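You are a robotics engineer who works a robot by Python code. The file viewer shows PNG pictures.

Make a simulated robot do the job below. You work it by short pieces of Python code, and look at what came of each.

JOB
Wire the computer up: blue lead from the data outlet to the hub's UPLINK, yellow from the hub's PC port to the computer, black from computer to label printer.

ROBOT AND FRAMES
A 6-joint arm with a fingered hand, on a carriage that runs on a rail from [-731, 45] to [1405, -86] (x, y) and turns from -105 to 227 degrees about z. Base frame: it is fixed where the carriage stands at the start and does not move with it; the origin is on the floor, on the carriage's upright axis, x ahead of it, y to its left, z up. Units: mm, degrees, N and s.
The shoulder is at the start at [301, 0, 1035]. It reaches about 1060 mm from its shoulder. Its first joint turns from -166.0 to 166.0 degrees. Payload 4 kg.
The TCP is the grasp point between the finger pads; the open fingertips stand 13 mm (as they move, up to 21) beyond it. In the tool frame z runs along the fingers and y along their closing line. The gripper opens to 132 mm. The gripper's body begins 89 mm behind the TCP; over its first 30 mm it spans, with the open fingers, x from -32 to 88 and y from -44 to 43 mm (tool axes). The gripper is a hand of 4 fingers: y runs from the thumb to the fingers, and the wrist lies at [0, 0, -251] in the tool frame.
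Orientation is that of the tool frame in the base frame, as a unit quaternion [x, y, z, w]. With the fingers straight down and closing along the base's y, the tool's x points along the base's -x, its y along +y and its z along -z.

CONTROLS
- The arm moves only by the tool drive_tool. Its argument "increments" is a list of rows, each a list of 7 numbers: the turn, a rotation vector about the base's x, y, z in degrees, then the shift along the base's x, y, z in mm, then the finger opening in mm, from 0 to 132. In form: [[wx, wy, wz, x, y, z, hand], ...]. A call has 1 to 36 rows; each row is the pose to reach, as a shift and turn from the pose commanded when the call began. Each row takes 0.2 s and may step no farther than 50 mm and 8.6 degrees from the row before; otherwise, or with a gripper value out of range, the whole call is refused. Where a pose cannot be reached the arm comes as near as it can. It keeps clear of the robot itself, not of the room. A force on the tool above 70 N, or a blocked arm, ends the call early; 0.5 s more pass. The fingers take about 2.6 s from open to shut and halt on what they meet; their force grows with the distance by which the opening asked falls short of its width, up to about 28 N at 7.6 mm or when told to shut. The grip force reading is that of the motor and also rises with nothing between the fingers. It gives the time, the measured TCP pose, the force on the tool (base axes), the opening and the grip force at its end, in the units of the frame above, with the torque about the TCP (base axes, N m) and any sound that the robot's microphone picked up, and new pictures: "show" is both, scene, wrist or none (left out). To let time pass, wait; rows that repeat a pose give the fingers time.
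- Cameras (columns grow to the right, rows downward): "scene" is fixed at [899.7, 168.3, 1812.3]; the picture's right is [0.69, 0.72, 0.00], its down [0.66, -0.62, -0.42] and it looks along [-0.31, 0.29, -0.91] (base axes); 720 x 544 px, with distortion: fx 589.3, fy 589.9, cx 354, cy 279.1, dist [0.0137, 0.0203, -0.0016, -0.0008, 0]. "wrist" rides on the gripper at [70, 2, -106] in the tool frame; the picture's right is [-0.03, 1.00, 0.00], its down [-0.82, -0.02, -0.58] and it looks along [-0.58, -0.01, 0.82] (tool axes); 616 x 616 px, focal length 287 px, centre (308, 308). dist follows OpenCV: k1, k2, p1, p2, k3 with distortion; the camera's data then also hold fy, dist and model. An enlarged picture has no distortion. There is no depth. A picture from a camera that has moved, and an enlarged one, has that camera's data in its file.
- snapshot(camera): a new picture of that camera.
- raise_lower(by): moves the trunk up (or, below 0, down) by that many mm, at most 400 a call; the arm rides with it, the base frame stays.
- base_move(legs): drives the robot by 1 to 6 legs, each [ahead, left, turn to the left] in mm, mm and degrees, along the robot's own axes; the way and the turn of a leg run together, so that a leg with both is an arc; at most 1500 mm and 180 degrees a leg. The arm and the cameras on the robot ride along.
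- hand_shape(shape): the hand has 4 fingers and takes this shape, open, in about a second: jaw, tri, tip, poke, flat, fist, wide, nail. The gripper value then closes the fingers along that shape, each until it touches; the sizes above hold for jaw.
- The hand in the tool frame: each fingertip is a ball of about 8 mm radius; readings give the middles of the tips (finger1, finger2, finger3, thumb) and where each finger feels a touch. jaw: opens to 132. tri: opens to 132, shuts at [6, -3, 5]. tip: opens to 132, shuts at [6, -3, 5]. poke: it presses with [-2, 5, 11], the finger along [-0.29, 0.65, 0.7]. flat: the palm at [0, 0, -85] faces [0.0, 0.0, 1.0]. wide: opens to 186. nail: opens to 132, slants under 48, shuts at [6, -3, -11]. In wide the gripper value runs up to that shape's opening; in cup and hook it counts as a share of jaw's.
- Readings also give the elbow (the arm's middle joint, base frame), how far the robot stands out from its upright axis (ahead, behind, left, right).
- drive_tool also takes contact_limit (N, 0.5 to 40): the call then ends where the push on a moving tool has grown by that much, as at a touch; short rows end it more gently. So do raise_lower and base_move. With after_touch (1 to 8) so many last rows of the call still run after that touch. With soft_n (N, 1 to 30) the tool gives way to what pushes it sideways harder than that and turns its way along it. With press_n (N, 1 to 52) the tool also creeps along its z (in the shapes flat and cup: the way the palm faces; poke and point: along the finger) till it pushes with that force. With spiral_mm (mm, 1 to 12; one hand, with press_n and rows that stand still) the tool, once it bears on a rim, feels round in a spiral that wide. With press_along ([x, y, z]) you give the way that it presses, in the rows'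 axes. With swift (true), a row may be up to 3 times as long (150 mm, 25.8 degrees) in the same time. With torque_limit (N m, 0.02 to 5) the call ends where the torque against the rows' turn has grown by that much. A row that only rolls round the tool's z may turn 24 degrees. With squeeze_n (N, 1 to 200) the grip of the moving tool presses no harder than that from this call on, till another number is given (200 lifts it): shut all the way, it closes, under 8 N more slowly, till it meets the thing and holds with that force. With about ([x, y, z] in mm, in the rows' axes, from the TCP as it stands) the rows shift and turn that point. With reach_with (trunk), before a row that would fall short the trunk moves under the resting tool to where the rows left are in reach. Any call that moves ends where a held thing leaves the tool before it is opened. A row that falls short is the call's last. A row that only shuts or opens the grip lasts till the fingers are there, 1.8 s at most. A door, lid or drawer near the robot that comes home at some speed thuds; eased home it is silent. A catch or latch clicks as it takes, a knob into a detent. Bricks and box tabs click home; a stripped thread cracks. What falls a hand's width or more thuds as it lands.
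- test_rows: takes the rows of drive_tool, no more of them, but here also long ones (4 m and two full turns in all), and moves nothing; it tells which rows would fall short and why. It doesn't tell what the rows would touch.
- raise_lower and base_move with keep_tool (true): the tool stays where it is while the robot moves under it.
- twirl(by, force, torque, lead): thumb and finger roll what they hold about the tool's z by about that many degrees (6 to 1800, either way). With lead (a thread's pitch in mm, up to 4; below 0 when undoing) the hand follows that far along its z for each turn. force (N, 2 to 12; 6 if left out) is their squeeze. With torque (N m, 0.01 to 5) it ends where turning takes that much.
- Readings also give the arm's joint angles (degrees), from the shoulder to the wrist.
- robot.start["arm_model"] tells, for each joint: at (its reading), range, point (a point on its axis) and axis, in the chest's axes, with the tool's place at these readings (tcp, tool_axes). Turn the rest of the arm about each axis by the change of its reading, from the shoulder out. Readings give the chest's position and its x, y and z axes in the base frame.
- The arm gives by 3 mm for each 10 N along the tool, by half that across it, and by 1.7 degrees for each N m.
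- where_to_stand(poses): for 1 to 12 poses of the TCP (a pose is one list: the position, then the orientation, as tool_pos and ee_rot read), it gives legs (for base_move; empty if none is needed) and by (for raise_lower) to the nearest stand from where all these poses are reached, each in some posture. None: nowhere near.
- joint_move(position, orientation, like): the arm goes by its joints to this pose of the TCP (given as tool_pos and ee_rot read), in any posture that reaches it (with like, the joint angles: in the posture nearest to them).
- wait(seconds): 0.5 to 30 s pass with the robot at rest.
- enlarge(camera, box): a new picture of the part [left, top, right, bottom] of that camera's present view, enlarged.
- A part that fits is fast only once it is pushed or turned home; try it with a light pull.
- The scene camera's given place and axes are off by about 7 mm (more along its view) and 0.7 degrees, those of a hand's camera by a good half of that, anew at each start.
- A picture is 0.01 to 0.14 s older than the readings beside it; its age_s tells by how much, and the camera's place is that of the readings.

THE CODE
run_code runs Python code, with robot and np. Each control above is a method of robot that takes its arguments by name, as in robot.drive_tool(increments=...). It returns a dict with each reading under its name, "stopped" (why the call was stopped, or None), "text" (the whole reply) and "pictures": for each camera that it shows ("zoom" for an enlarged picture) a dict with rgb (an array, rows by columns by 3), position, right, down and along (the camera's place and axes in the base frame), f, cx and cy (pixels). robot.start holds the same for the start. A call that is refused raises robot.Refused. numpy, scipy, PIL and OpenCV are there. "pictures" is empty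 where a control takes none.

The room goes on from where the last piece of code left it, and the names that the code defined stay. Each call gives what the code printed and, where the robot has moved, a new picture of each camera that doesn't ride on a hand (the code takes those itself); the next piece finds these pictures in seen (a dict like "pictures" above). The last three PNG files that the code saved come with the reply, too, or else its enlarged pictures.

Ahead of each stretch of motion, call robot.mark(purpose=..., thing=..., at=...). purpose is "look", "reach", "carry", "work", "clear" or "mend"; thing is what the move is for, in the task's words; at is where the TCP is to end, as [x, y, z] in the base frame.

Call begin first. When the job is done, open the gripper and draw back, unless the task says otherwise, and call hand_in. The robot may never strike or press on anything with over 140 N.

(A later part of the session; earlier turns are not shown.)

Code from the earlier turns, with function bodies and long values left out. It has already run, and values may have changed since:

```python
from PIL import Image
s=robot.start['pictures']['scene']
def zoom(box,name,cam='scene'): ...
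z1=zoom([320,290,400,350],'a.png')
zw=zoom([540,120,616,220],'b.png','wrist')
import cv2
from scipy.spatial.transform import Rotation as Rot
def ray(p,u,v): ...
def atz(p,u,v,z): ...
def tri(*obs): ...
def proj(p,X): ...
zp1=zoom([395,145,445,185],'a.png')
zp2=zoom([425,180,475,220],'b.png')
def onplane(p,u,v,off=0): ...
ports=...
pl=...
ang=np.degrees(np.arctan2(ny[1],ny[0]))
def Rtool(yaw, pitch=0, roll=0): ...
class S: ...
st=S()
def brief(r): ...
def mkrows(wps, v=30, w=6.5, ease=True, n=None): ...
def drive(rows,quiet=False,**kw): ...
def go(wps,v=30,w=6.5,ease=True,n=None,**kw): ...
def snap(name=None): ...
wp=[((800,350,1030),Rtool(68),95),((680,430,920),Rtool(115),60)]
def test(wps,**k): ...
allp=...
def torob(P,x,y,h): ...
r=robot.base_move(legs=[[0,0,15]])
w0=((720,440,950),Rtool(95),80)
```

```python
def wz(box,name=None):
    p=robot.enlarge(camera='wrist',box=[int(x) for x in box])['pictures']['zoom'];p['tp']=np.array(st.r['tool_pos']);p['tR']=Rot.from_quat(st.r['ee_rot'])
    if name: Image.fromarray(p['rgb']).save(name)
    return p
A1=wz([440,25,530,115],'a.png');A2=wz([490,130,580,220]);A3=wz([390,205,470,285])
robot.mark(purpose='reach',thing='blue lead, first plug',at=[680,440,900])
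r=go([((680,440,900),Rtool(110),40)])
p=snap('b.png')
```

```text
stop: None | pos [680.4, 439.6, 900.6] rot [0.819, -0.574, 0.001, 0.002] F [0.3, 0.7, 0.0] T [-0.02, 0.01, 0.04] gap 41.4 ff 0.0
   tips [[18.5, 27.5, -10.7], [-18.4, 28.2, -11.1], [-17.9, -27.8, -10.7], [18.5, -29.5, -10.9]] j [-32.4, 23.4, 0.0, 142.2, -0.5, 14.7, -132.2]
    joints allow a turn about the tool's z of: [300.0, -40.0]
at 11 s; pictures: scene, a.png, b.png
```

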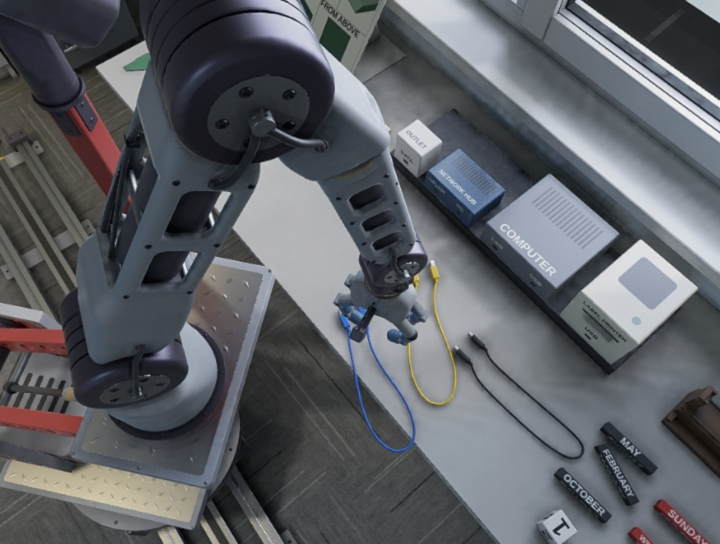

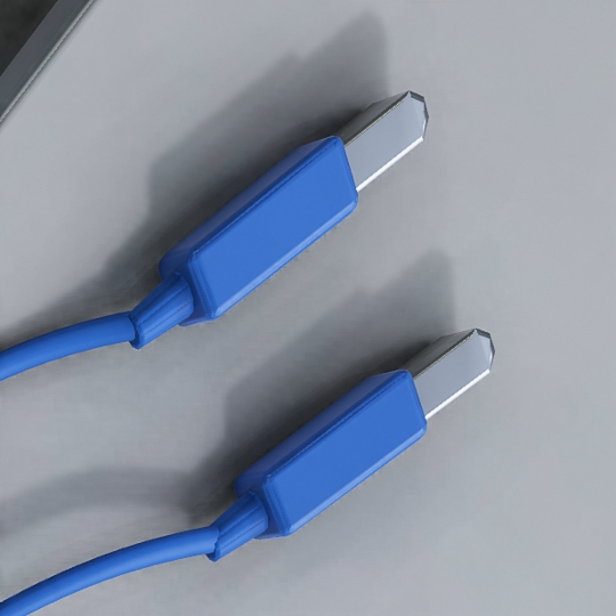

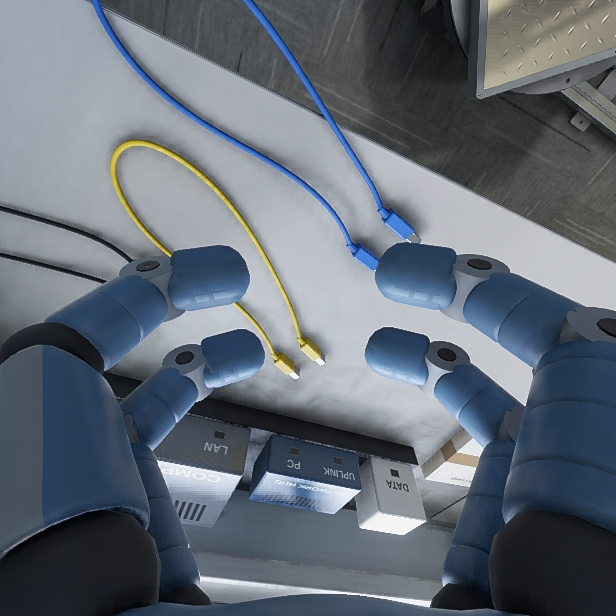

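```python
B0=wz([330,200,500,400],'a.png');B1=wz([340,195,430,285],'b.png');B2=wz([270,420,420,520],'c.png');B3=wz([255,320,335,400]);B4=wz([180,410,260,490])
zs=zoom([320,260,440,360],'d.png')
```

```text
at 11 s; pictures: b.png, c.png, d.png
```

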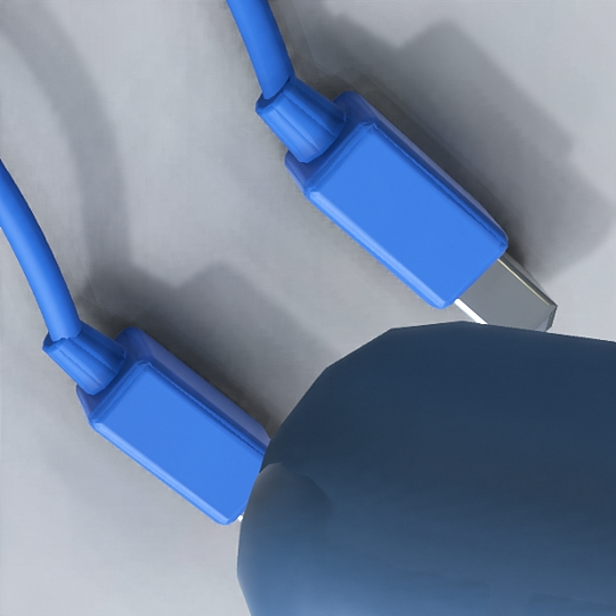

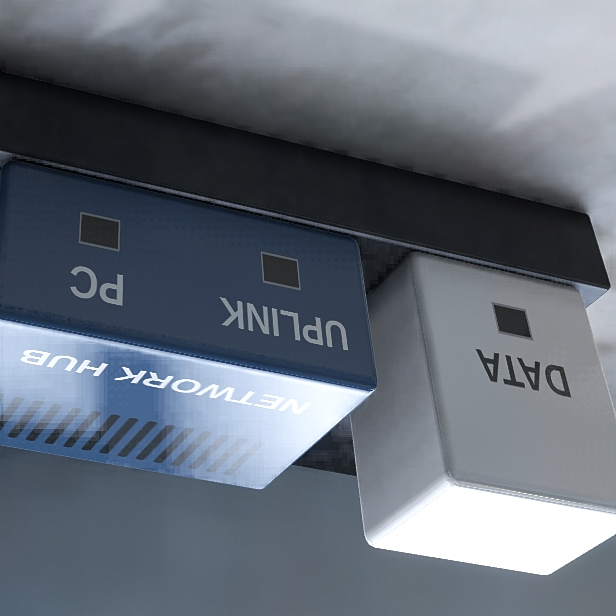

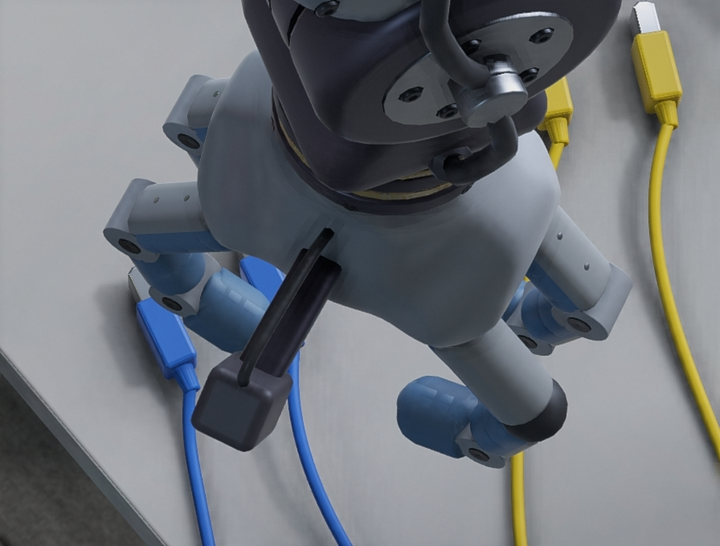

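View /workdir/runs/start0/a.png

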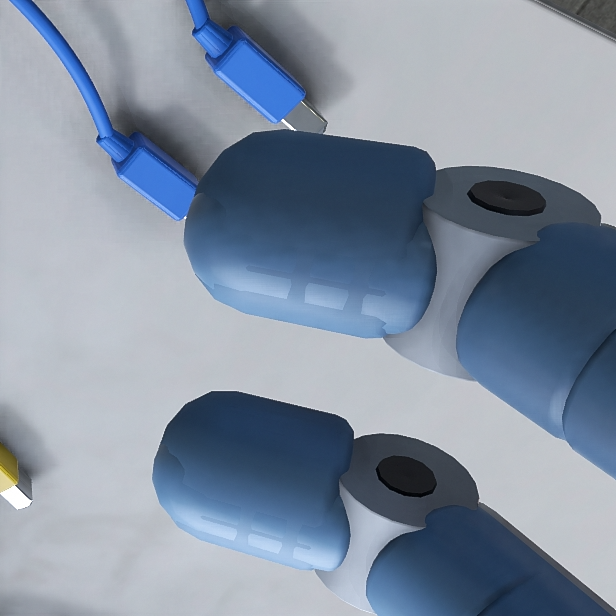

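```python
from scipy.optimize import least_squares
zw['tp']=np.array(robot.start['tool_pos']);zw['tR']=Rot.from_quat(robot.start['ee_rot'])
CAL=np.zeros(12)
def cor(p,c=None):
    c=CAL if c is None else c
    q=dict(p);M=np.array([p['right'],p['down'],p['along']],float).T
    U,_,Vt=np.linalg.svd(M);M=U@Vt
    if 'tR' in p:
        q['position']=np.array(p['position'])+p['tR'].apply(c[:3]);M=Rot.from_rotvec(p['tR'].apply(c[3:6]),degrees=True).as_matrix()@M
    else:
        q['position']=np.array(p['position'])+c[6:9];M=Rot.from_rotvec(c[9:12],degrees=True).as_matrix()@M
    q['right'],q['down'],q['along']=M.T
    return q
def xc(c):
    a,b,cc,d=[np.array([*x,1.]) for x in c];x=np.cross(np.cross(a,cc),np.cross(b,d));return tuple(x[:2]/x[2])
OBS={'b1':[(z1,xc(pl['b1'][1])),(zw,xc([(558,234),(589,246),(499,358),(468,346)])),(A1,xc([(188,262),(335,136),(358,200),(215,318)])),(B1,xc([(306,190),(375,122),(508,245),(443,308)]))],
'b1boot':[(z1,(263,375)),(zw,(427,388)),(A1,(134,330)),(B1,(275,96))],
'b2boot':[(z1,(434,300)),(zw,(550,438)),(A1,(213,542)),(B1,(62,338))],
'b2':[(z1,xc(pl['b2'][1])),(A1,xc([(262,482),(408,369),(427,428),(285,536)]))],
'DATA':[(zp1,xc(ports['DATA'][1])),(B2,(512,321))],'UPLINK':[(zp2,xc(ports['UPLINK'][1])),(B2,(281,271))],'PC':[(zp2,xc(ports['PC'][1])),(B2,(99,231))]}
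def BA(OBS,extra=None):
    global CAL
    ks=list(OBS);X0=np.array([tri(*[(cor(p),*uv) for p,uv in OBS[k]])[0] for k in ks])
    sig=np.r_[[2.5]*3,[.25]*3,[4,4,7],[.45]*3]
    def f(x):
        c=x[:12];X=x[12:].reshape(-1,3);res=list(c/sig)
        for k,P in zip(ks,X):
            for p,uv in OBS[k]:
                o,d=ray(cor(p,c),*uv);e=(P-o)-d*(d@(P-o));res+=list(e/(0.3+0.0006*np.linalg.norm(P-o)))
        if extra: res+=list(extra(c,dict(zip(ks,X))))
        return np.array(res)
    o=least_squares(f,np.r_[CAL,X0.ravel()]);CAL=o.x[:12]
    sd=np.sqrt(np.diag(np.linalg.inv(o.jac.T@o.jac)))
    print('cal',np.array2string(CAL,precision=2),'\nsd ',np.array2string(sd[:12],precision=2),'cost',round(o.cost,1))
    out={}
    for i,k in enumerate(ks):
        out[k],e=tri(*[(cor(p),*uv) for p,uv in OBS[k]]);out[k]=o.x[12+3*i:15+3*i];print(k,out[k],e,sd[12+3*i:15+3*i])
    return out
PT=BA(OBS)
def totool(p,X): return p['tR'].inv().apply(X-p['tp'])
def attoolx(p,u,v,x):
    o,d=ray(cor(p),u,v);o=totool(p,o);d=p['tR'].inv().apply(d);return o+d*(x-o[0])/d[0]
print('DIP',attoolx(B0,507,197,28),attoolx(B0,406,476,-8))
print([proj(cor(B0),B0['tp']+B0['tR'].apply(t)) for t in st.r['fingertips'][:2]])
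```

```text
cal [-1.99 -2.5  -0.1   0.19 -0.11 -0.36  1.24 -0.39 -0.82 -0.05 -0.34  0.24] 
sd  [1.5  1.37 2.48 0.2  0.2  0.11 3.67 3.66 6.64 0.2  0.21 0.17] cost 4.7
b1 [600.7 431.3 763.7] [0.2, 0.2, 0.3, 0.3] [0.9 0.7 3.1]
b1boot [621.6 424.1 757.6] [0.4, 0.2, 0.1, 0.3] [0.9 0.7 3.2]
b2boot [633.8 462.5 756.2] [0.5, 0.8, 0.4, 0.3] [0.9 0.7 3.4]
b2 [615.  467.2 768.3] [0.4, 0.4] [ 3.7  4.6 12.7]
DATA [439.8 754.8 800.3] [0.0, 0.0] [3.1 3.8 4.3]
UPLINK [532.3 748.  800.9] [0.2, 0.2] [2.3 3.8 4.1]
PC [598.6 743.7 800.9] [0.1, 0.1] [1.8 3.9 4.1]
DIP [ 28.   51.3 -28.7] [ -8.   50.  -30.4]
[array([211.2, 204.3]), array([183.4, 435.2])]
at 11 s; pictures: none, as the robot has not moved
```

```python
def ax(yaw):
    a=np.radians(yaw);return np.array([np.cos(a),np.sin(a),0]),np.array([-np.sin(a),np.cos(a),0])
UP=np.array([0,0,1.])
a,l=ax(160.3);b2=np.array([614,468.5,0])
tg=b2-18*a+(19-36)*l+795*UP
robot.mark(purpose='reach',thing='blue lead, first plug',at=list(tg))
r=go([(tg+[12,-4,35],Rtool(150),54),(tg,Rtool(160.3),56)])
p=snap('a.png')
c=proj(cor(p),[608,450,765]);print(c)
C1=wz([c[0]-85,c[1]-95,c[0]+85,c[1]+75],'b.png')
```

```text
stop: None | pos [635.9, 477.2, 796.9] rot [0.986, -0.169, 0.0, 0.0] F [-0.5, -0.2, -0.4] T [0.02, 0.01, 0.0] gap 54.8 ff 0.0
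   tips [[18.5, 36.1, -5.8], [-18.2, 35.7, -6.9], [-18.2, -36.1, -6.1], [19.0, -36.1, -4.7]] j [-41.1, 41.7, 0.0, 137.5, -1.1, 0.8, -173.4]
    joints allow a turn about the tool's z of: [360.0, -90.0]
[376.2 289.3]
at 14 s; pictures: scene, a.png, b.png
```

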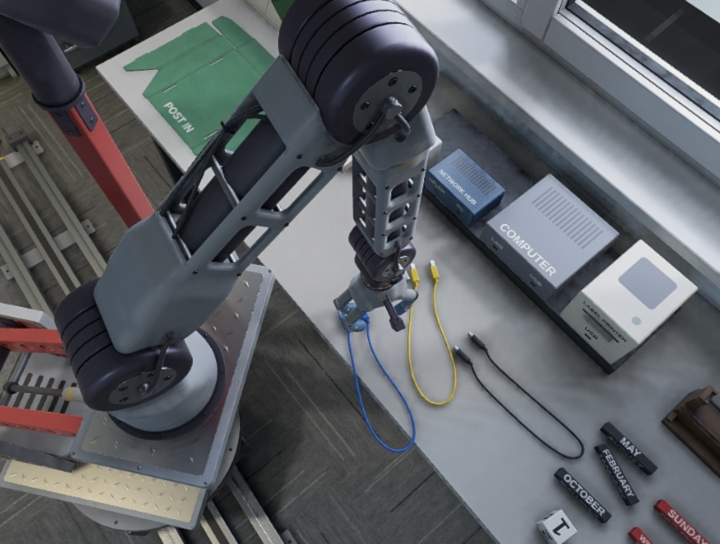

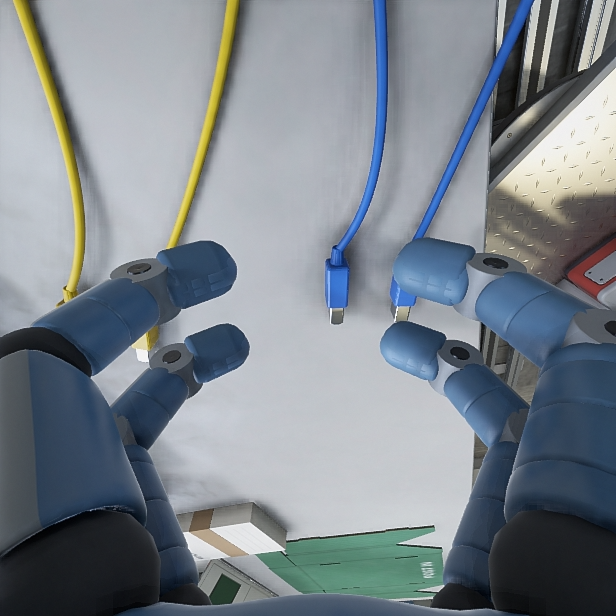

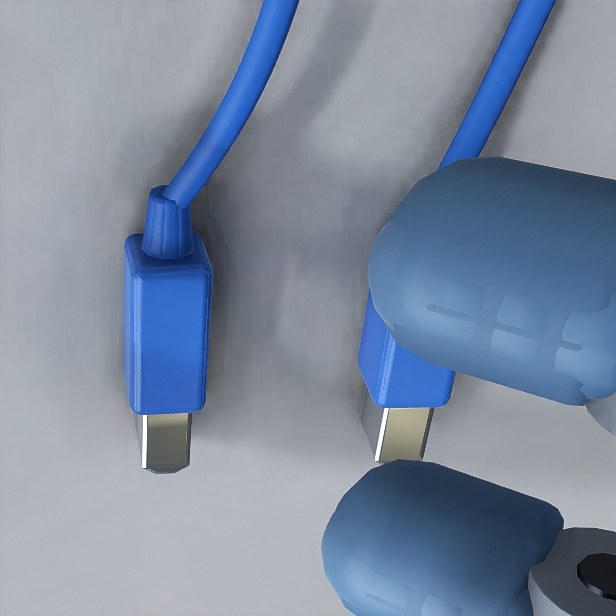

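```python
OBS['b2'].append((C1,xc([(133,272),(212,272),(206,413),(134,413)])))
OBS['b2boot'].append((C1,(168,195)))
OBS['b2fl']=[(z1,(343,163)),(A1,(409,371)),(C1,(204,410))]
OBS['b1fr']=[(z1,(222,214)),(A1,(357,201)),(C1,(378,405)),(B1,(443,307)),(zw,(589,246))]
PT=BA(OBS)
z=PT['b2'][2]
P=np.array([atz(cor(C1),*q,z) for q in [(133,272),(212,272),(206,413),(134,413)]]);print(P,np.linalg.norm(P[0]-P[1]),np.linalg.norm(P[0]-P[3]))
d=P[2]+P[3]-P[0]-P[1];print(np.degrees(np.arctan2(d[1],d[0])))
# height of the body from the rear corner seen in B1
T=atz(cor(B1),375,122,z)
for h in (12,13,14,15,16): print(h,proj(cor(B1),T-h*UP))
print([ (st.R.apply(t)+st.r['tool_pos']) for t in st.r['fingertips']])
```

```text
cal [-3.54 -1.54  0.02  0.29  0.11 -0.46  1.31 -0.47  0.02 -0.03 -0.35  0.34] 
sd  [1.27 0.78 2.48 0.14 0.16 0.09 3.66 3.66 6.48 0.2  0.2  0.16] cost 8.2
b1 [599.8 431.6 762.6] [0.2, 0.2, 0.3, 0.3] [0.6 0.6 3. ]
b1boot [620.7 424.4 756.4] [0.3, 0.1, 0.1, 0.2] [0.6 0.6 3. ]
b2boot [632.9 463.3 753.8] [0.6, 0.7, 0.4, 0.3, 0.6] [0.6 0.5 3. ]
b2 [612.4 469.7 761.6] [0.5, 0.3, 0.4] [1.  0.6 3.4]
DATA [437.2 756.6 797.3] [0.0, 0.0] [2.6 3.5 3.9]
UPLINK [530.2 749.7 798.4] [0.2, 0.2] [1.9 3.5 3.8]
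PC [596.8 745.3 798.7] [0.0, 0.0] [1.5 3.6 3.8]
b2fl [598.3 468.5 761.5] [0.1, 0.2, 0.1] [1.  0.6 3.2]
b1fr [589.1 441.1 761. ] [0.5, 0.4, 0.2, 0.2, 0.5] [0.6 0.5 2.8]
[[626.7 471.4 761.6]
 [622.6 460.2 761.6]
 [597.8 468.2 761.6]
 [601.9 479.4 761.6]] 11.918225740160533 26.086515912725346
162.189104874255
12 [352.3  94.2]
13 [350.4  91.9]
14 [348.6  89.7]
15 [346.8  87.5]
16 [345.1  85.4]
[array([641.1, 437. , 802.7]), array([606.7, 449.7, 803.8]), array([630.9, 517.3, 803. ]), array([666. , 504.8, 801.6])]
at 14 s; pictures: none, as the robot has not moved
```

```python
def tipsw(r=None):
    r=r or st.r;R=Rot.from_quat(r['ee_rot']);return R.apply(np.array(r['fingertips']))+np.array(r['tool_pos'])
a,l=ax(161);b2=np.array([612.3,469.8,0]);R=Rtool(160.5)
ball=b2+3*a+17*l
tg=ball-R.apply([-18.2,35.7,0]);tg[2]=760
print(st.p,tg)
robot.mark(purpose='reach',thing='blue lead, first plug',at=[tg[0],tg[1],750])
r=go([(tg+12*UP,R,56),(tg,R,56)],v=14)
print(tipsw(),ball)
r=go([(tg-17*UP,R,56)],v=3,ease=False,contact_limit=2.5)
print(tipsw())
p=snap('a.png');c=proj(cor(p),[612,470,755]);C2=wz([c[0]-75,c[1]-85,c[0]+95,c[1]+85],'b.png')
```

```text
[636.7 478.4 795. ] [633.  482.3 760. ]
stop: None | pos [631.2, 480.6, 762.2] rot [0.985, -0.17, 0.0, 0.0] F [0.3, -0.1, -0.1] T [-0.02, 0.0, -0.04] gap 54.8 ff 0.1
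   tips [[18.5, 36.1, -5.8], [-18.2, 35.7, -6.9], [-18.2, -36.1, -6.1], [19.0, -36.1, -4.7]] j [-41.9, 47.4, 0.0, 135.5, -0.3, -3.0, -173.4]
    joints allow a turn about the tool's z of: [360.0, -10.0]
[[636.5 440.4 768. ]
 [602.1 453.1 769.1]
 [626.2 520.7 768.3]
 [661.2 508.2 766.9]] [603.9 454.7   0. ]
stop: stopped in row 6: the force on the tool changed by as much as was asked; the commanded pose now lies on the row's line, as far along as the tool got | pos [631.9, 480.6, 747.3] rot [0.985, -0.17, 0.0, 0.001] F [0.5, 0.1, 0.6] T [-0.01, 0.02, -0.01] gap 55.1 ff 0.1
   tips [[18.5, 36.1, -5.8], [-18.2, 35.7, -6.9], [-18.2, -36.1, -6.1], [19.0, -36.1, -4.7]] j [-41.8, 49.6, 0.0, 134.6, -0.4, -4.3, -173.3]
    touch: [-, [-18.3, 51.0, -6.6], -, -]
    joints allow a turn about the tool's z of: [350.0, 0.0]
    stopped in row 6: the force on the tool changed by as much as was asked; the commanded pose now lies on the row's line, as far along as the tool got
[[637.2 440.4 753.2]
 [602.8 453.1 754.3]
 [626.9 520.7 753.3]
 [661.9 508.3 751.9]]
at 17 s; pictures: scene, a.png, b.png
```

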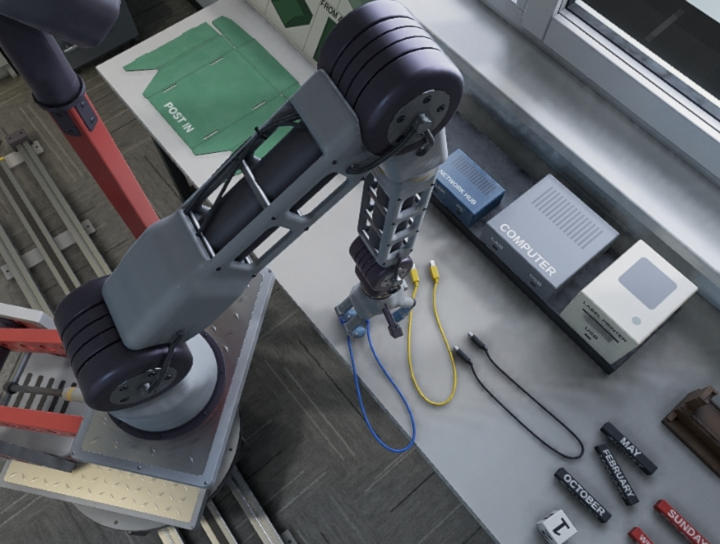

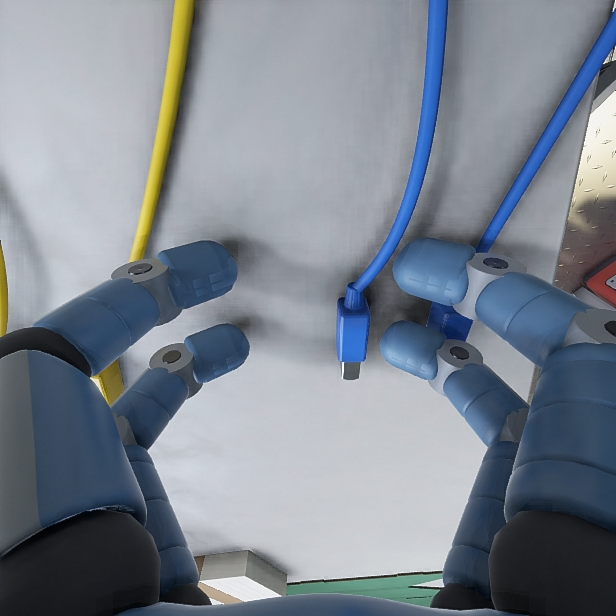

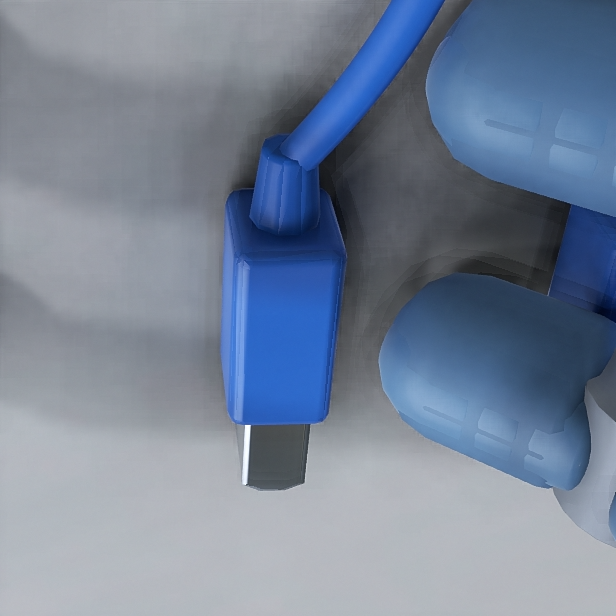

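```python
OBS['b2'].append((C2,xc([(234,256),(342,256),(329,423),(231,423)])))
OBS['b2boot'].append((C2,(291,146)))
OBS['b2fl'].append((C2,(327,420)))
PT=BA(OBS)
F1=wz([160,220,470,400],'a.png');print(F1['f'],F1['cx'],F1['cy'])
im=F1['rgb'].copy();q=cor(F1)
for t in tipsw():
    c=proj(q,t);rr=8*q['f']/((t-q['position'])@q['along']);cv2.circle(im,tuple(int(x) for x in c),int(rr),(255,0,0),1)
Image.fromarray(im).resize((1232,1232)).save('a.png')
zs=zoom([325,295,385,350],'b.png')
```

```text
cal [-4.75 -2.45 -0.09  0.1   0.19 -0.49  1.31 -0.26 -0.15  0.   -0.34  0.35] 
sd  [1.11 0.67 2.48 0.11 0.15 0.09 3.66 3.65 6.47 0.2  0.21 0.16] cost 12.4
b1 [600.1 432.  764.1] [0.2, 0.2, 0.2, 0.3] [0.6 0.6 2.9]
b1boot [620.9 424.9 757.9] [0.3, 0.2, 0.1, 0.2] [0.6 0.6 2.9]
b2boot [633.2 463.3 756. ] [0.6, 0.6, 0.4, 0.3, 0.7, 0.7] [0.5 0.5 2.7]
b2 [612.6 470.2 763.4] [0.6, 0.3, 0.4, 0.2] [0.8 0.5 2.8]
DATA [436.6 757.7 797. ] [0.1, 0.1] [2.6 3.4 3.8]
UPLINK [529.6 751.  797.8] [0.2, 0.2] [1.9 3.5 3.8]
PC [596.3 746.8 797.8] [0.1, 0.1] [1.4 3.5 3.8]
b2fl [598.8 468.7 763.4] [0.1, 0.3, 0.3, 0.3] [0.8 0.5 2.7]
b1fr [589.3 441.8 762.3] [0.4, 0.4, 0.4, 0.3, 0.5] [0.5 0.5 2.7]
570.8 294.1 304.0
at 17 s; pictures: a.png, b.png
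```

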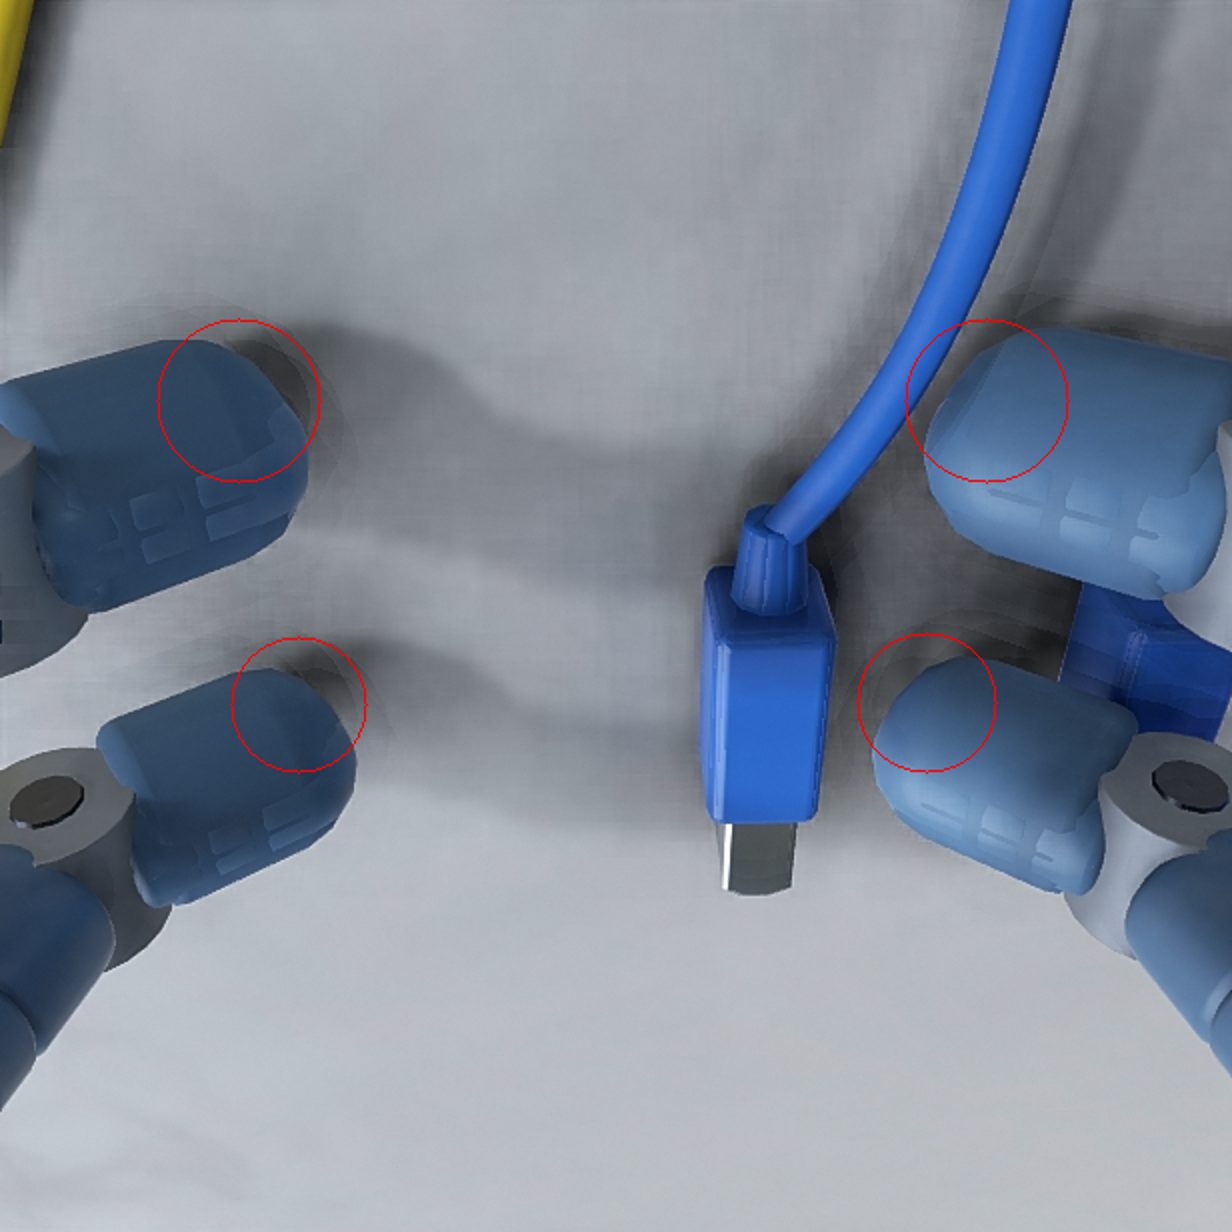

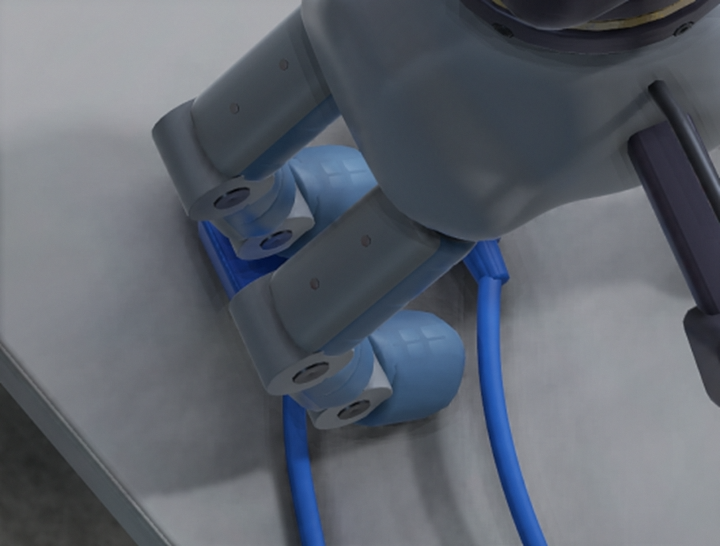

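```python
TIPOBS=[(np.array(t),np.array(uv)/2) for t,uv in zip(st.r['fingertips'],[(924,465),(873,757),(355,765),(307,468)])]
def extra(c,X):
    q=cor(F1,c);res=[]
    for t,uv in TIPOBS:
        o,d=ray(q,*uv);o=totool(F1,o);d=F1['tR'].inv().apply(d)
        e=(o-t)-d*(d@(o-t))
        n=np.cross(d,[0,1,0]);n/=np.linalg.norm(n)
        res+=[(np.linalg.norm(e-n*(n@e))-8)/0.5,(n@e)/1.0]
    res.append((X['b1'][2]-755)/1.2)
    return res
PT=BA(OBS,extra);print(extra(CAL,PT))
z=PT['b2'][2]
P=np.array([atz(cor(C2),*q,z) for q in [(234,256),(342,256),(329,423),(231,423)]]);print(P,np.linalg.norm(P[0]-P[1]),np.linalg.norm(P[0]-P[3]))
d=P[2]+P[3]-P[0]-P[1];print(np.degrees(np.arctan2(d[1],d[0])))
for h in (12,13,14,15,16,17): print(h,proj(cor(C2),P[0]-h*UP),proj(cor(C2),P[1]-h*UP))
print(tipsw(), (tipsw()-PT['b2'])@np.array([a,l,UP]).T)
```

```text
cal [-3.78 -2.44  9.13  0.15  0.08 -0.44  1.64 -0.6  -1.24 -0.1  -0.45  0.35] 
sd  [0.68 0.34 0.7  0.07 0.1  0.08 3.66 3.66 6.46 0.2  0.2  0.16] cost 22.3
b1 [600.3 431.7 754.7] [0.1, 0.1, 0.2, 0.2] [0.5 0.5 0.9]
b1boot [621.2 424.6 748.4] [0.3, 0.2, 0.0, 0.2] [0.5 0.5 1.4]
b2boot [633.5 463.2 746.1] [0.6, 0.6, 0.5, 0.4, 0.8, 0.8] [0.4 0.3 1. ]
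b2 [612.8 470.1 753.5] [0.6, 0.4, 0.4, 0.2] [0.8 0.4 1.3]
DATA [435.8 759.4 787.4] [0.0, 0.0] [2.4 3.3 2.5]
UPLINK [529.3 752.9 788. ] [0.2, 0.2] [1.7 3.3 2.5]
PC [596.3 748.7 788. ] [0.0, 0.0] [1.3 3.3 2.5]
b2fl [598.9 468.7 753.7] [0.1, 0.2, 0.3, 0.3] [0.8 0.4 1.2]
b1fr [589.4 441.6 752.5] [0.4, 0.4, 0.4, 0.4, 0.6] [0.5 0.4 1. ]
[np.float64(-0.4081341534839762), np.float64(0.9978603162035812), np.float64(-0.706340957849033), np.float64(-0.6378429732663441), np.float64(-0.8074539579209823), np.float64(0.22041862638981422), np.float64(-0.26251901689732193), np.float64(1.487215571330172), np.float64(-0.22162048899512382)]
[[627.  471.8 753.5]
 [622.8 460.7 753.5]
 [598.  468.3 753.5]
 [602.3 479.7 753.5]] 11.856126533372725 25.92568843767554
162.56793837592738
12 [225.2 195.7] [324.7 195.7]
13 [224.6 191.1] [323.4 191.1]
14 [223.9 186.6] [322.1 186.6]
15 [223.2 182.1] [320.8 182.1]
16 [222.6 177.7] [319.5 177.6]
17 [222.  173.3] [318.3 173.3]
[[637.2 440.4 753.2]
 [602.8 453.1 754.3]
 [626.9 520.7 753.3]
 [661.9 508.3 751.9]] [[-32.8  20.1  -0.4]
 [  3.9  19.4   0.7]
 [  3.2 -52.4  -0.2]
 [-34.  -52.   -1.6]]
at 17 s; pictures: none, as the robot has not moved
```

```python
ZT=739.5
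a,l=ax(161.5);p0=st.p.copy();R=st.R
path=[(2.5,-1.5),(5,-3),(8,-1.5),(11,0.6),(14,2.4),(17,3.6),(20,4.4),(23,5),(25,5.2)]
robot.mark(purpose='work',thing='blue lead, first plug: roll it onto its wide side',at=list(p0-25*l+5*UP))
r=drive([[0,0,0,*(-u*l+z*UP),56] for u,z in path])
p=snap('a.png');c=proj(cor(p),[616,482,748]);C3=wz([c[0]-85,c[1]-85,c[0]+85,c[1]+85],'b.png')
```

```text
stop: None | pos [640.3, 505.0, 753.3] rot [0.985, -0.17, 0.0, 0.0] F [-0.1, 0.9, 0.6] T [0.02, -0.01, 0.0] gap 55.2 ff 0.0
   tips [[18.5, 36.1, -5.8], [-18.2, 35.7, -6.9], [-18.2, -36.1, -6.1], [19.0, -36.1, -4.7]] j [-41.4, 49.0, 0.0, 131.0, -0.6, -0.1, -173.5]
    joints allow a turn about the tool's z of: [360.0, -160.0]
at 19 s; pictures: scene, a.png, b.png
```

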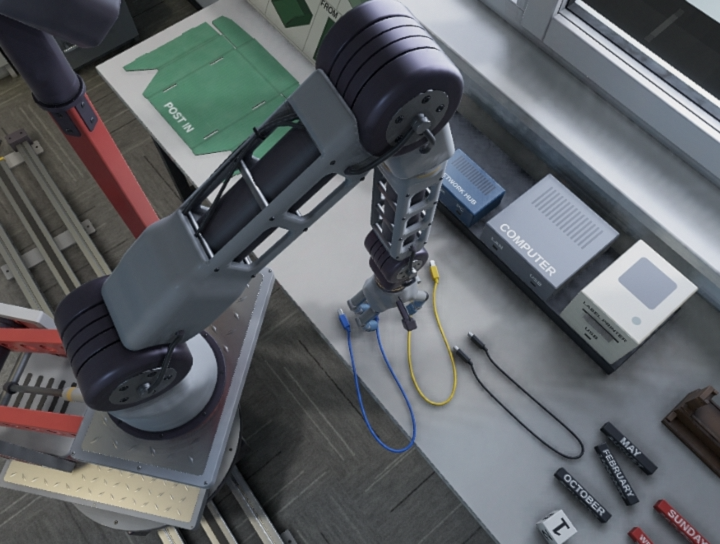

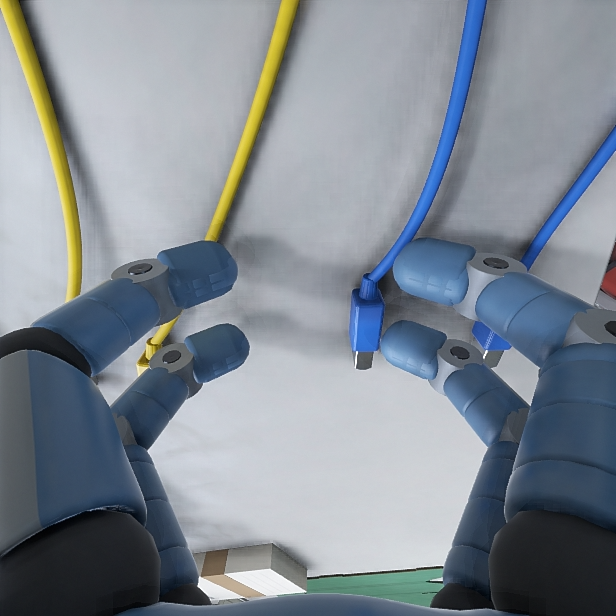

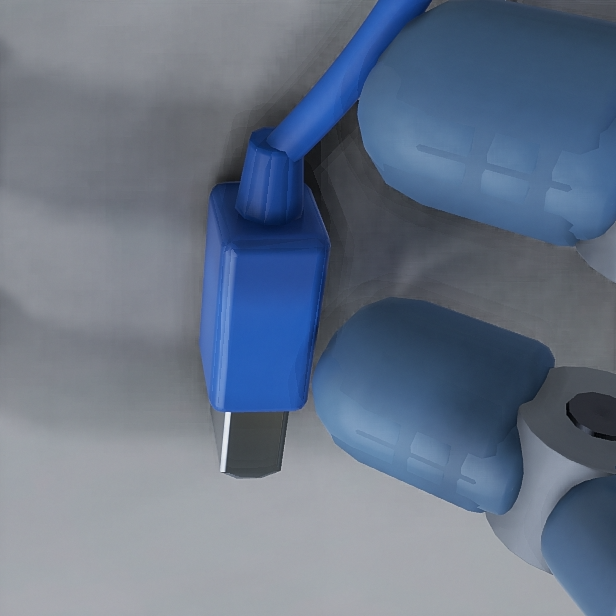

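```python
def plugpose(p,c,z):
    P=np.array([atz(cor(p),*q,z) for q in c]);d=P[2]+P[3]-P[0]-P[1]
    yaw=np.degrees(np.arctan2(d[1],d[0]));print('centre',P.mean(0),'yaw',round(yaw,1),'len',(np.linalg.norm(d)/2).round(1),'w',np.linalg.norm(P[0]-P[1]).round(1),np.linalg.norm(P[2]-P[3]).round(1))
    return P.mean(0),yaw
c,yw=plugpose(C3,[(222,243),(330,243),(307,410),(214,410)],753.8)
a,l=ax(yw);R=Rtool(160.5)
ball=c-2.5*a-2*l
tg=ball-R.apply([-18.2,-16.5,0]);tg[2]=ZT+22.5-11+5
print(st.p,st.r['tool_pos'],tg)
st.p=np.array(st.r['tool_pos'])
robot.mark(purpose='work',thing='blue lead, first plug: roll it onto its wide side',at=list(tg))
mid=(st.p+tg)/2;mid[2]=tg[2]+7
r=go([(st.p+[0,0,9],R,48),(mid,R,32),(tg+[0,0,2],R,18),(tg,R,17)],v=8)
print((tipsw()-c)@np.array([a,l,UP]).T)
p=snap('a.png');cc=proj(cor(p),c);C4=wz([cc[0]-75,cc[1]-95,cc[0]+95,cc[1]+75],'b.png')
```

```text
centre [619.4 487.4 753.8] yaw 162.3 len 25.7 w 12.1 11.8
[639.8 504.3 752.5] [640.3, 505.0, 753.3] [634. 467. 756.]
stop: None | pos [633.7, 466.7, 754.0] rot [0.985, -0.17, -0.001, -0.002] F [0.4, -0.6, 0.0] T [0.01, 0.0, -0.03] gap 16.3 ff 0.1
   tips [[18.0, 11.9, -13.1], [-17.7, 11.8, -13.2], [-18.3, -12.2, -12.9], [17.4, -15.6, -12.1]] j [-41.0, 48.3, 0.0, 137.2, -0.9, -5.6, -173.6]
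    joints allow a turn about the tool's z of: [350.0, 0.0]
[[-37.6  28.   13.2]
 [ -1.9  26.7  13.4]
 [ -2.1   2.7  13.2]
 [-37.9   0.5  12.3]]
at 21 s; pictures: scene, a.png, b.png
```

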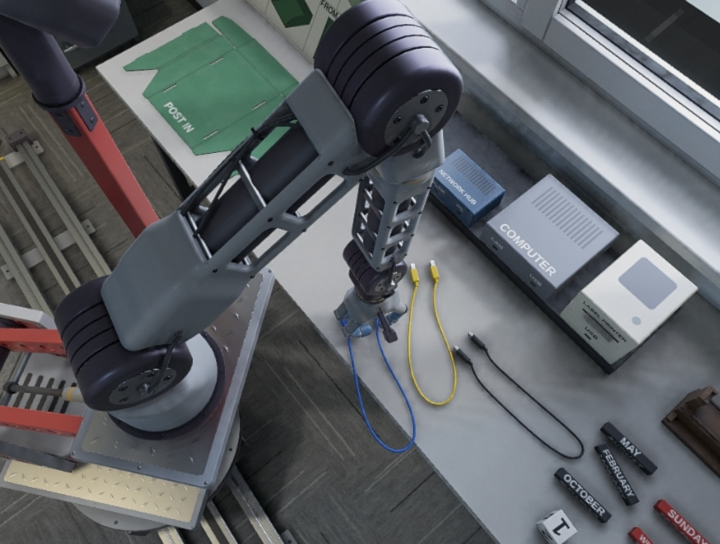

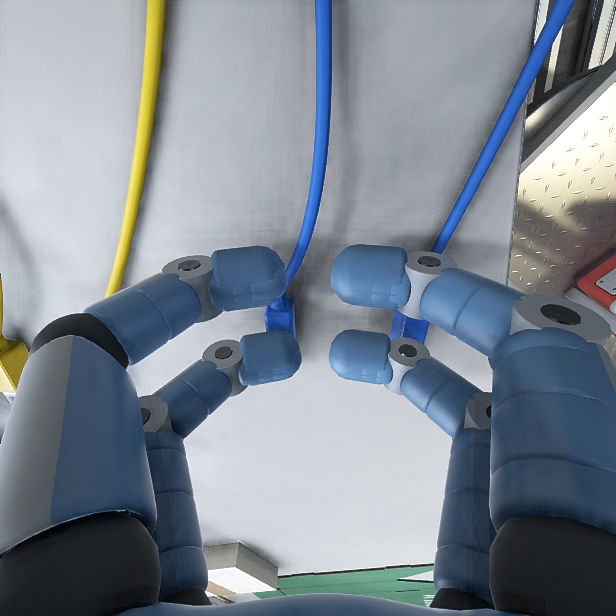

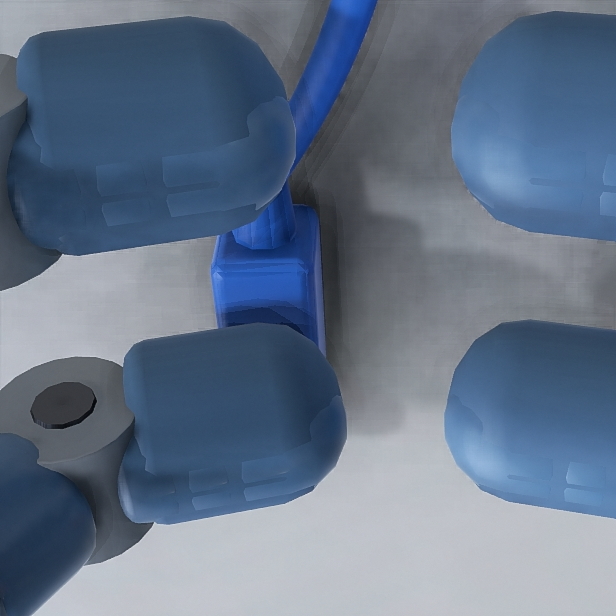

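```python
q=robot.snapshot(camera='wrist');print(q['text'],q['taken'])
r=robot.wait(seconds=0.5);st.r=r;brief(r)
print(C4['f'],C4['cx'],C4['cy'])
C5=wz([cc[0]-75,cc[1]-95,cc[0]+95,cc[1]+75])
im=C5['rgb'].copy();q=cor(C5)
for t in tipsw():
    u=proj(q,t);rr=8*q['f']/((t-q['position'])@q['along']);cv2.circle(im,tuple(int(x) for x in u),int(rr),(255,0,0),1)
Image.fromarray(im).save('a.png')
zs=zoom([335,295,395,345],'b.png')
```

```text
taken 
stop: None | pos [633.7, 466.8, 754.2] rot [0.986, -0.17, -0.001, -0.002] F [0.5, 0.4, -0.6] T [0.02, 0.01, 0.02] gap 17.2 ff 0.1
   tips [[18.1, 16.0, -10.9], [-17.4, 17.5, -10.4], [-17.3, -15.1, -11.6], [18.8, -17.8, -11.5]] j [-41.0, 48.3, 0.0, 137.2, -0.9, -5.5, -173.6]
    mean force: [0.43, -0.27, 0.11]
1040.8 369.6 242.8
at 22 s; pictures: scene, a.png, b.png
```

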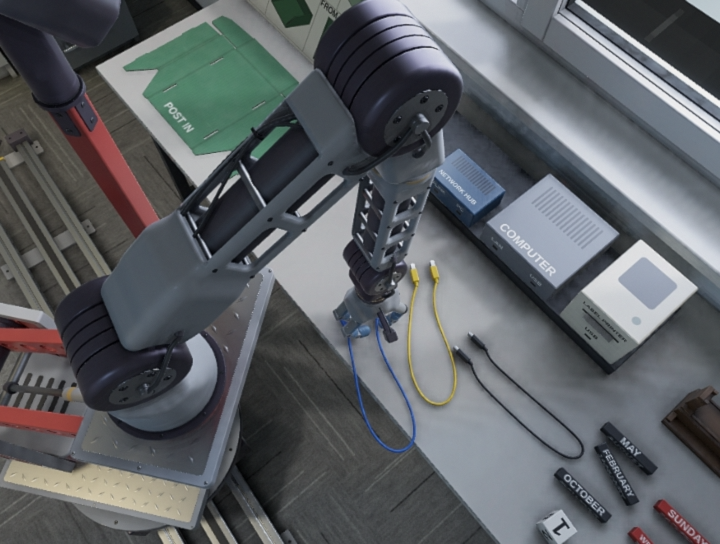

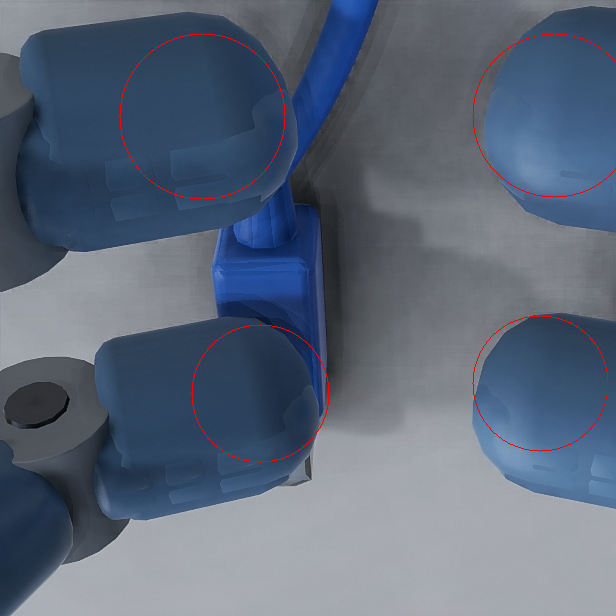

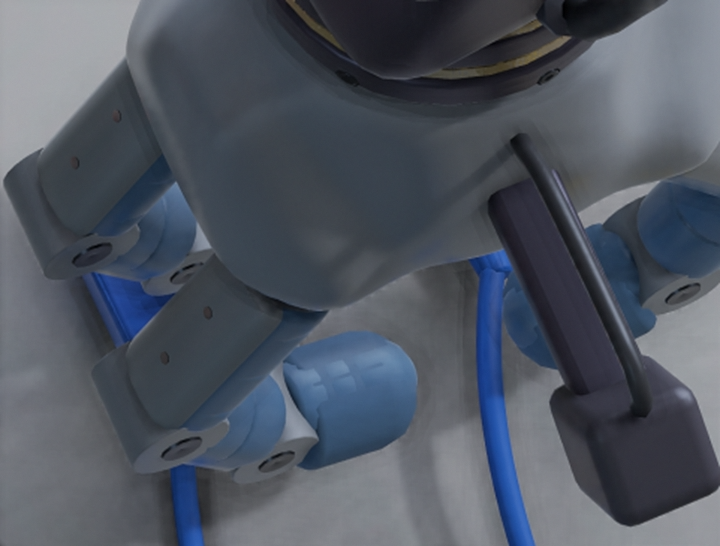

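```python
print((tipsw()-c)@np.array([a,l,UP]).T)
rows=[[0,0,0,*(-min(i*0.8,1.6)*l-i*1.0*UP),17] for i in range(1,13)]
r=drive(rows,contact_limit=2)
print((tipsw()-c)@np.array([a,l,UP]).T, tipsw()[2])
```

```text
[[-37.5  32.   11.2]
 [ -2.   32.3  10.8]
 [ -3.2  -0.3  12.1]
 [-39.3  -1.8  11.9]]
stop: stopped in row 8: the force on the tool changed by as much as was asked; the commanded pose now lies on the row's line, as far along as the tool got | pos [634.8, 469.0, 751.6] rot [0.986, -0.17, -0.002, -0.002] F [1.0, 0.7, 2.3] T [0.07, 0.06, -0.03] gap 17.7 ff 0.1
   tips [[18.1, 16.0, -10.9], [-17.4, 17.5, -10.4], [-17.3, -15.1, -11.6], [18.8, -17.8, -11.5]] j [-40.8, 49.0, 0.0, 136.7, -1.4, -5.8, -173.3]
    touch: [-, -, [-17.7, -16.0, -2.9], -]
    joints allow a turn about the tool's z of: [350.0, 0.0]
    stopped in row 8: the force on the tool changed by as much as was asked; the commanded pose now lies on the row's line, as far along as the tool got
[[-37.9  29.5   8.6]
 [ -2.4  29.8   8.2]
 [ -3.6  -2.7   9.5]
 [-39.7  -4.2   9.3]] [623.6 489.  763.3]
at 24 s; pictures: scene
```

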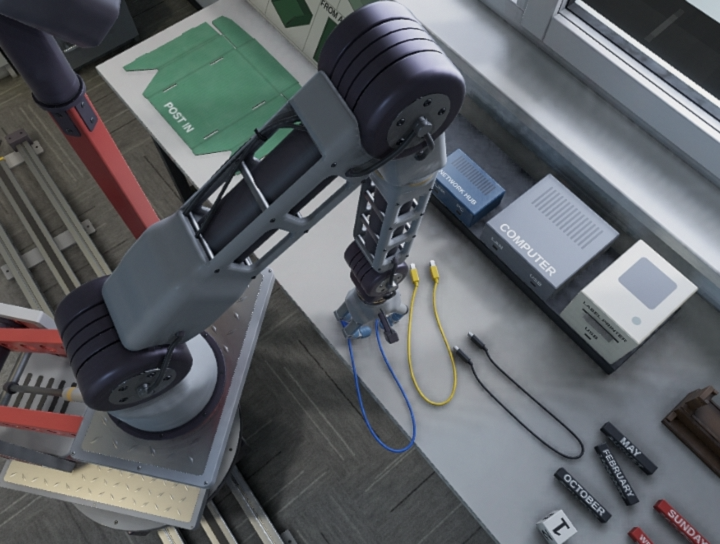

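```python
path=[(2,.2),(4,.4),(6,.5),(8,.5),(10.2,.3),(12.4,0),(15,-.7),(17.4,-1.5),(19.4,-2.5),(21.2,-3.7)]
r=drive([[0,0,0,*(-u*l+z*UP),17] for u,z in path])
print((tipsw()-c)@np.array([a,l,UP]).T)
def look(X,name='a.png',h=85):
    p=snap();cc=proj(cor(p),X);cc=np.clip(cc,h,616-h);return wz([cc[0]-h,cc[1]-h,cc[0]+h,cc[1]+h],name)
def pinch():
    t=tipsw();return (t[1]+t[2])/2
C6=look(pinch()-10*UP)
zs=zoom([335,285,395,335],'b.png')
```

```text
stop: None | pos [640.4, 487.1, 746.8] rot [0.986, -0.17, -0.001, -0.002] F [-0.9, -0.2, 0.2] T [0.02, 0.0, 0.01] gap 18.1 ff 0.1
   tips [[18.1, 17.0, -10.9], [-17.4, 17.5, -10.4], [-17.6, -17.2, -11.2], [18.8, -17.8, -11.5]] j [-40.8, 49.7, 0.0, 133.3, -1.1, -3.1, -173.6]
    joints allow a turn about the tool's z of: [360.0, -10.0]
[[-37.7  11.6   3.8]
 [ -2.2  10.9   3.4]
 [ -3.2 -23.8   4.3]
 [-39.6 -23.2   4.5]]
at 26 s; pictures: scene, a.png, b.png
```

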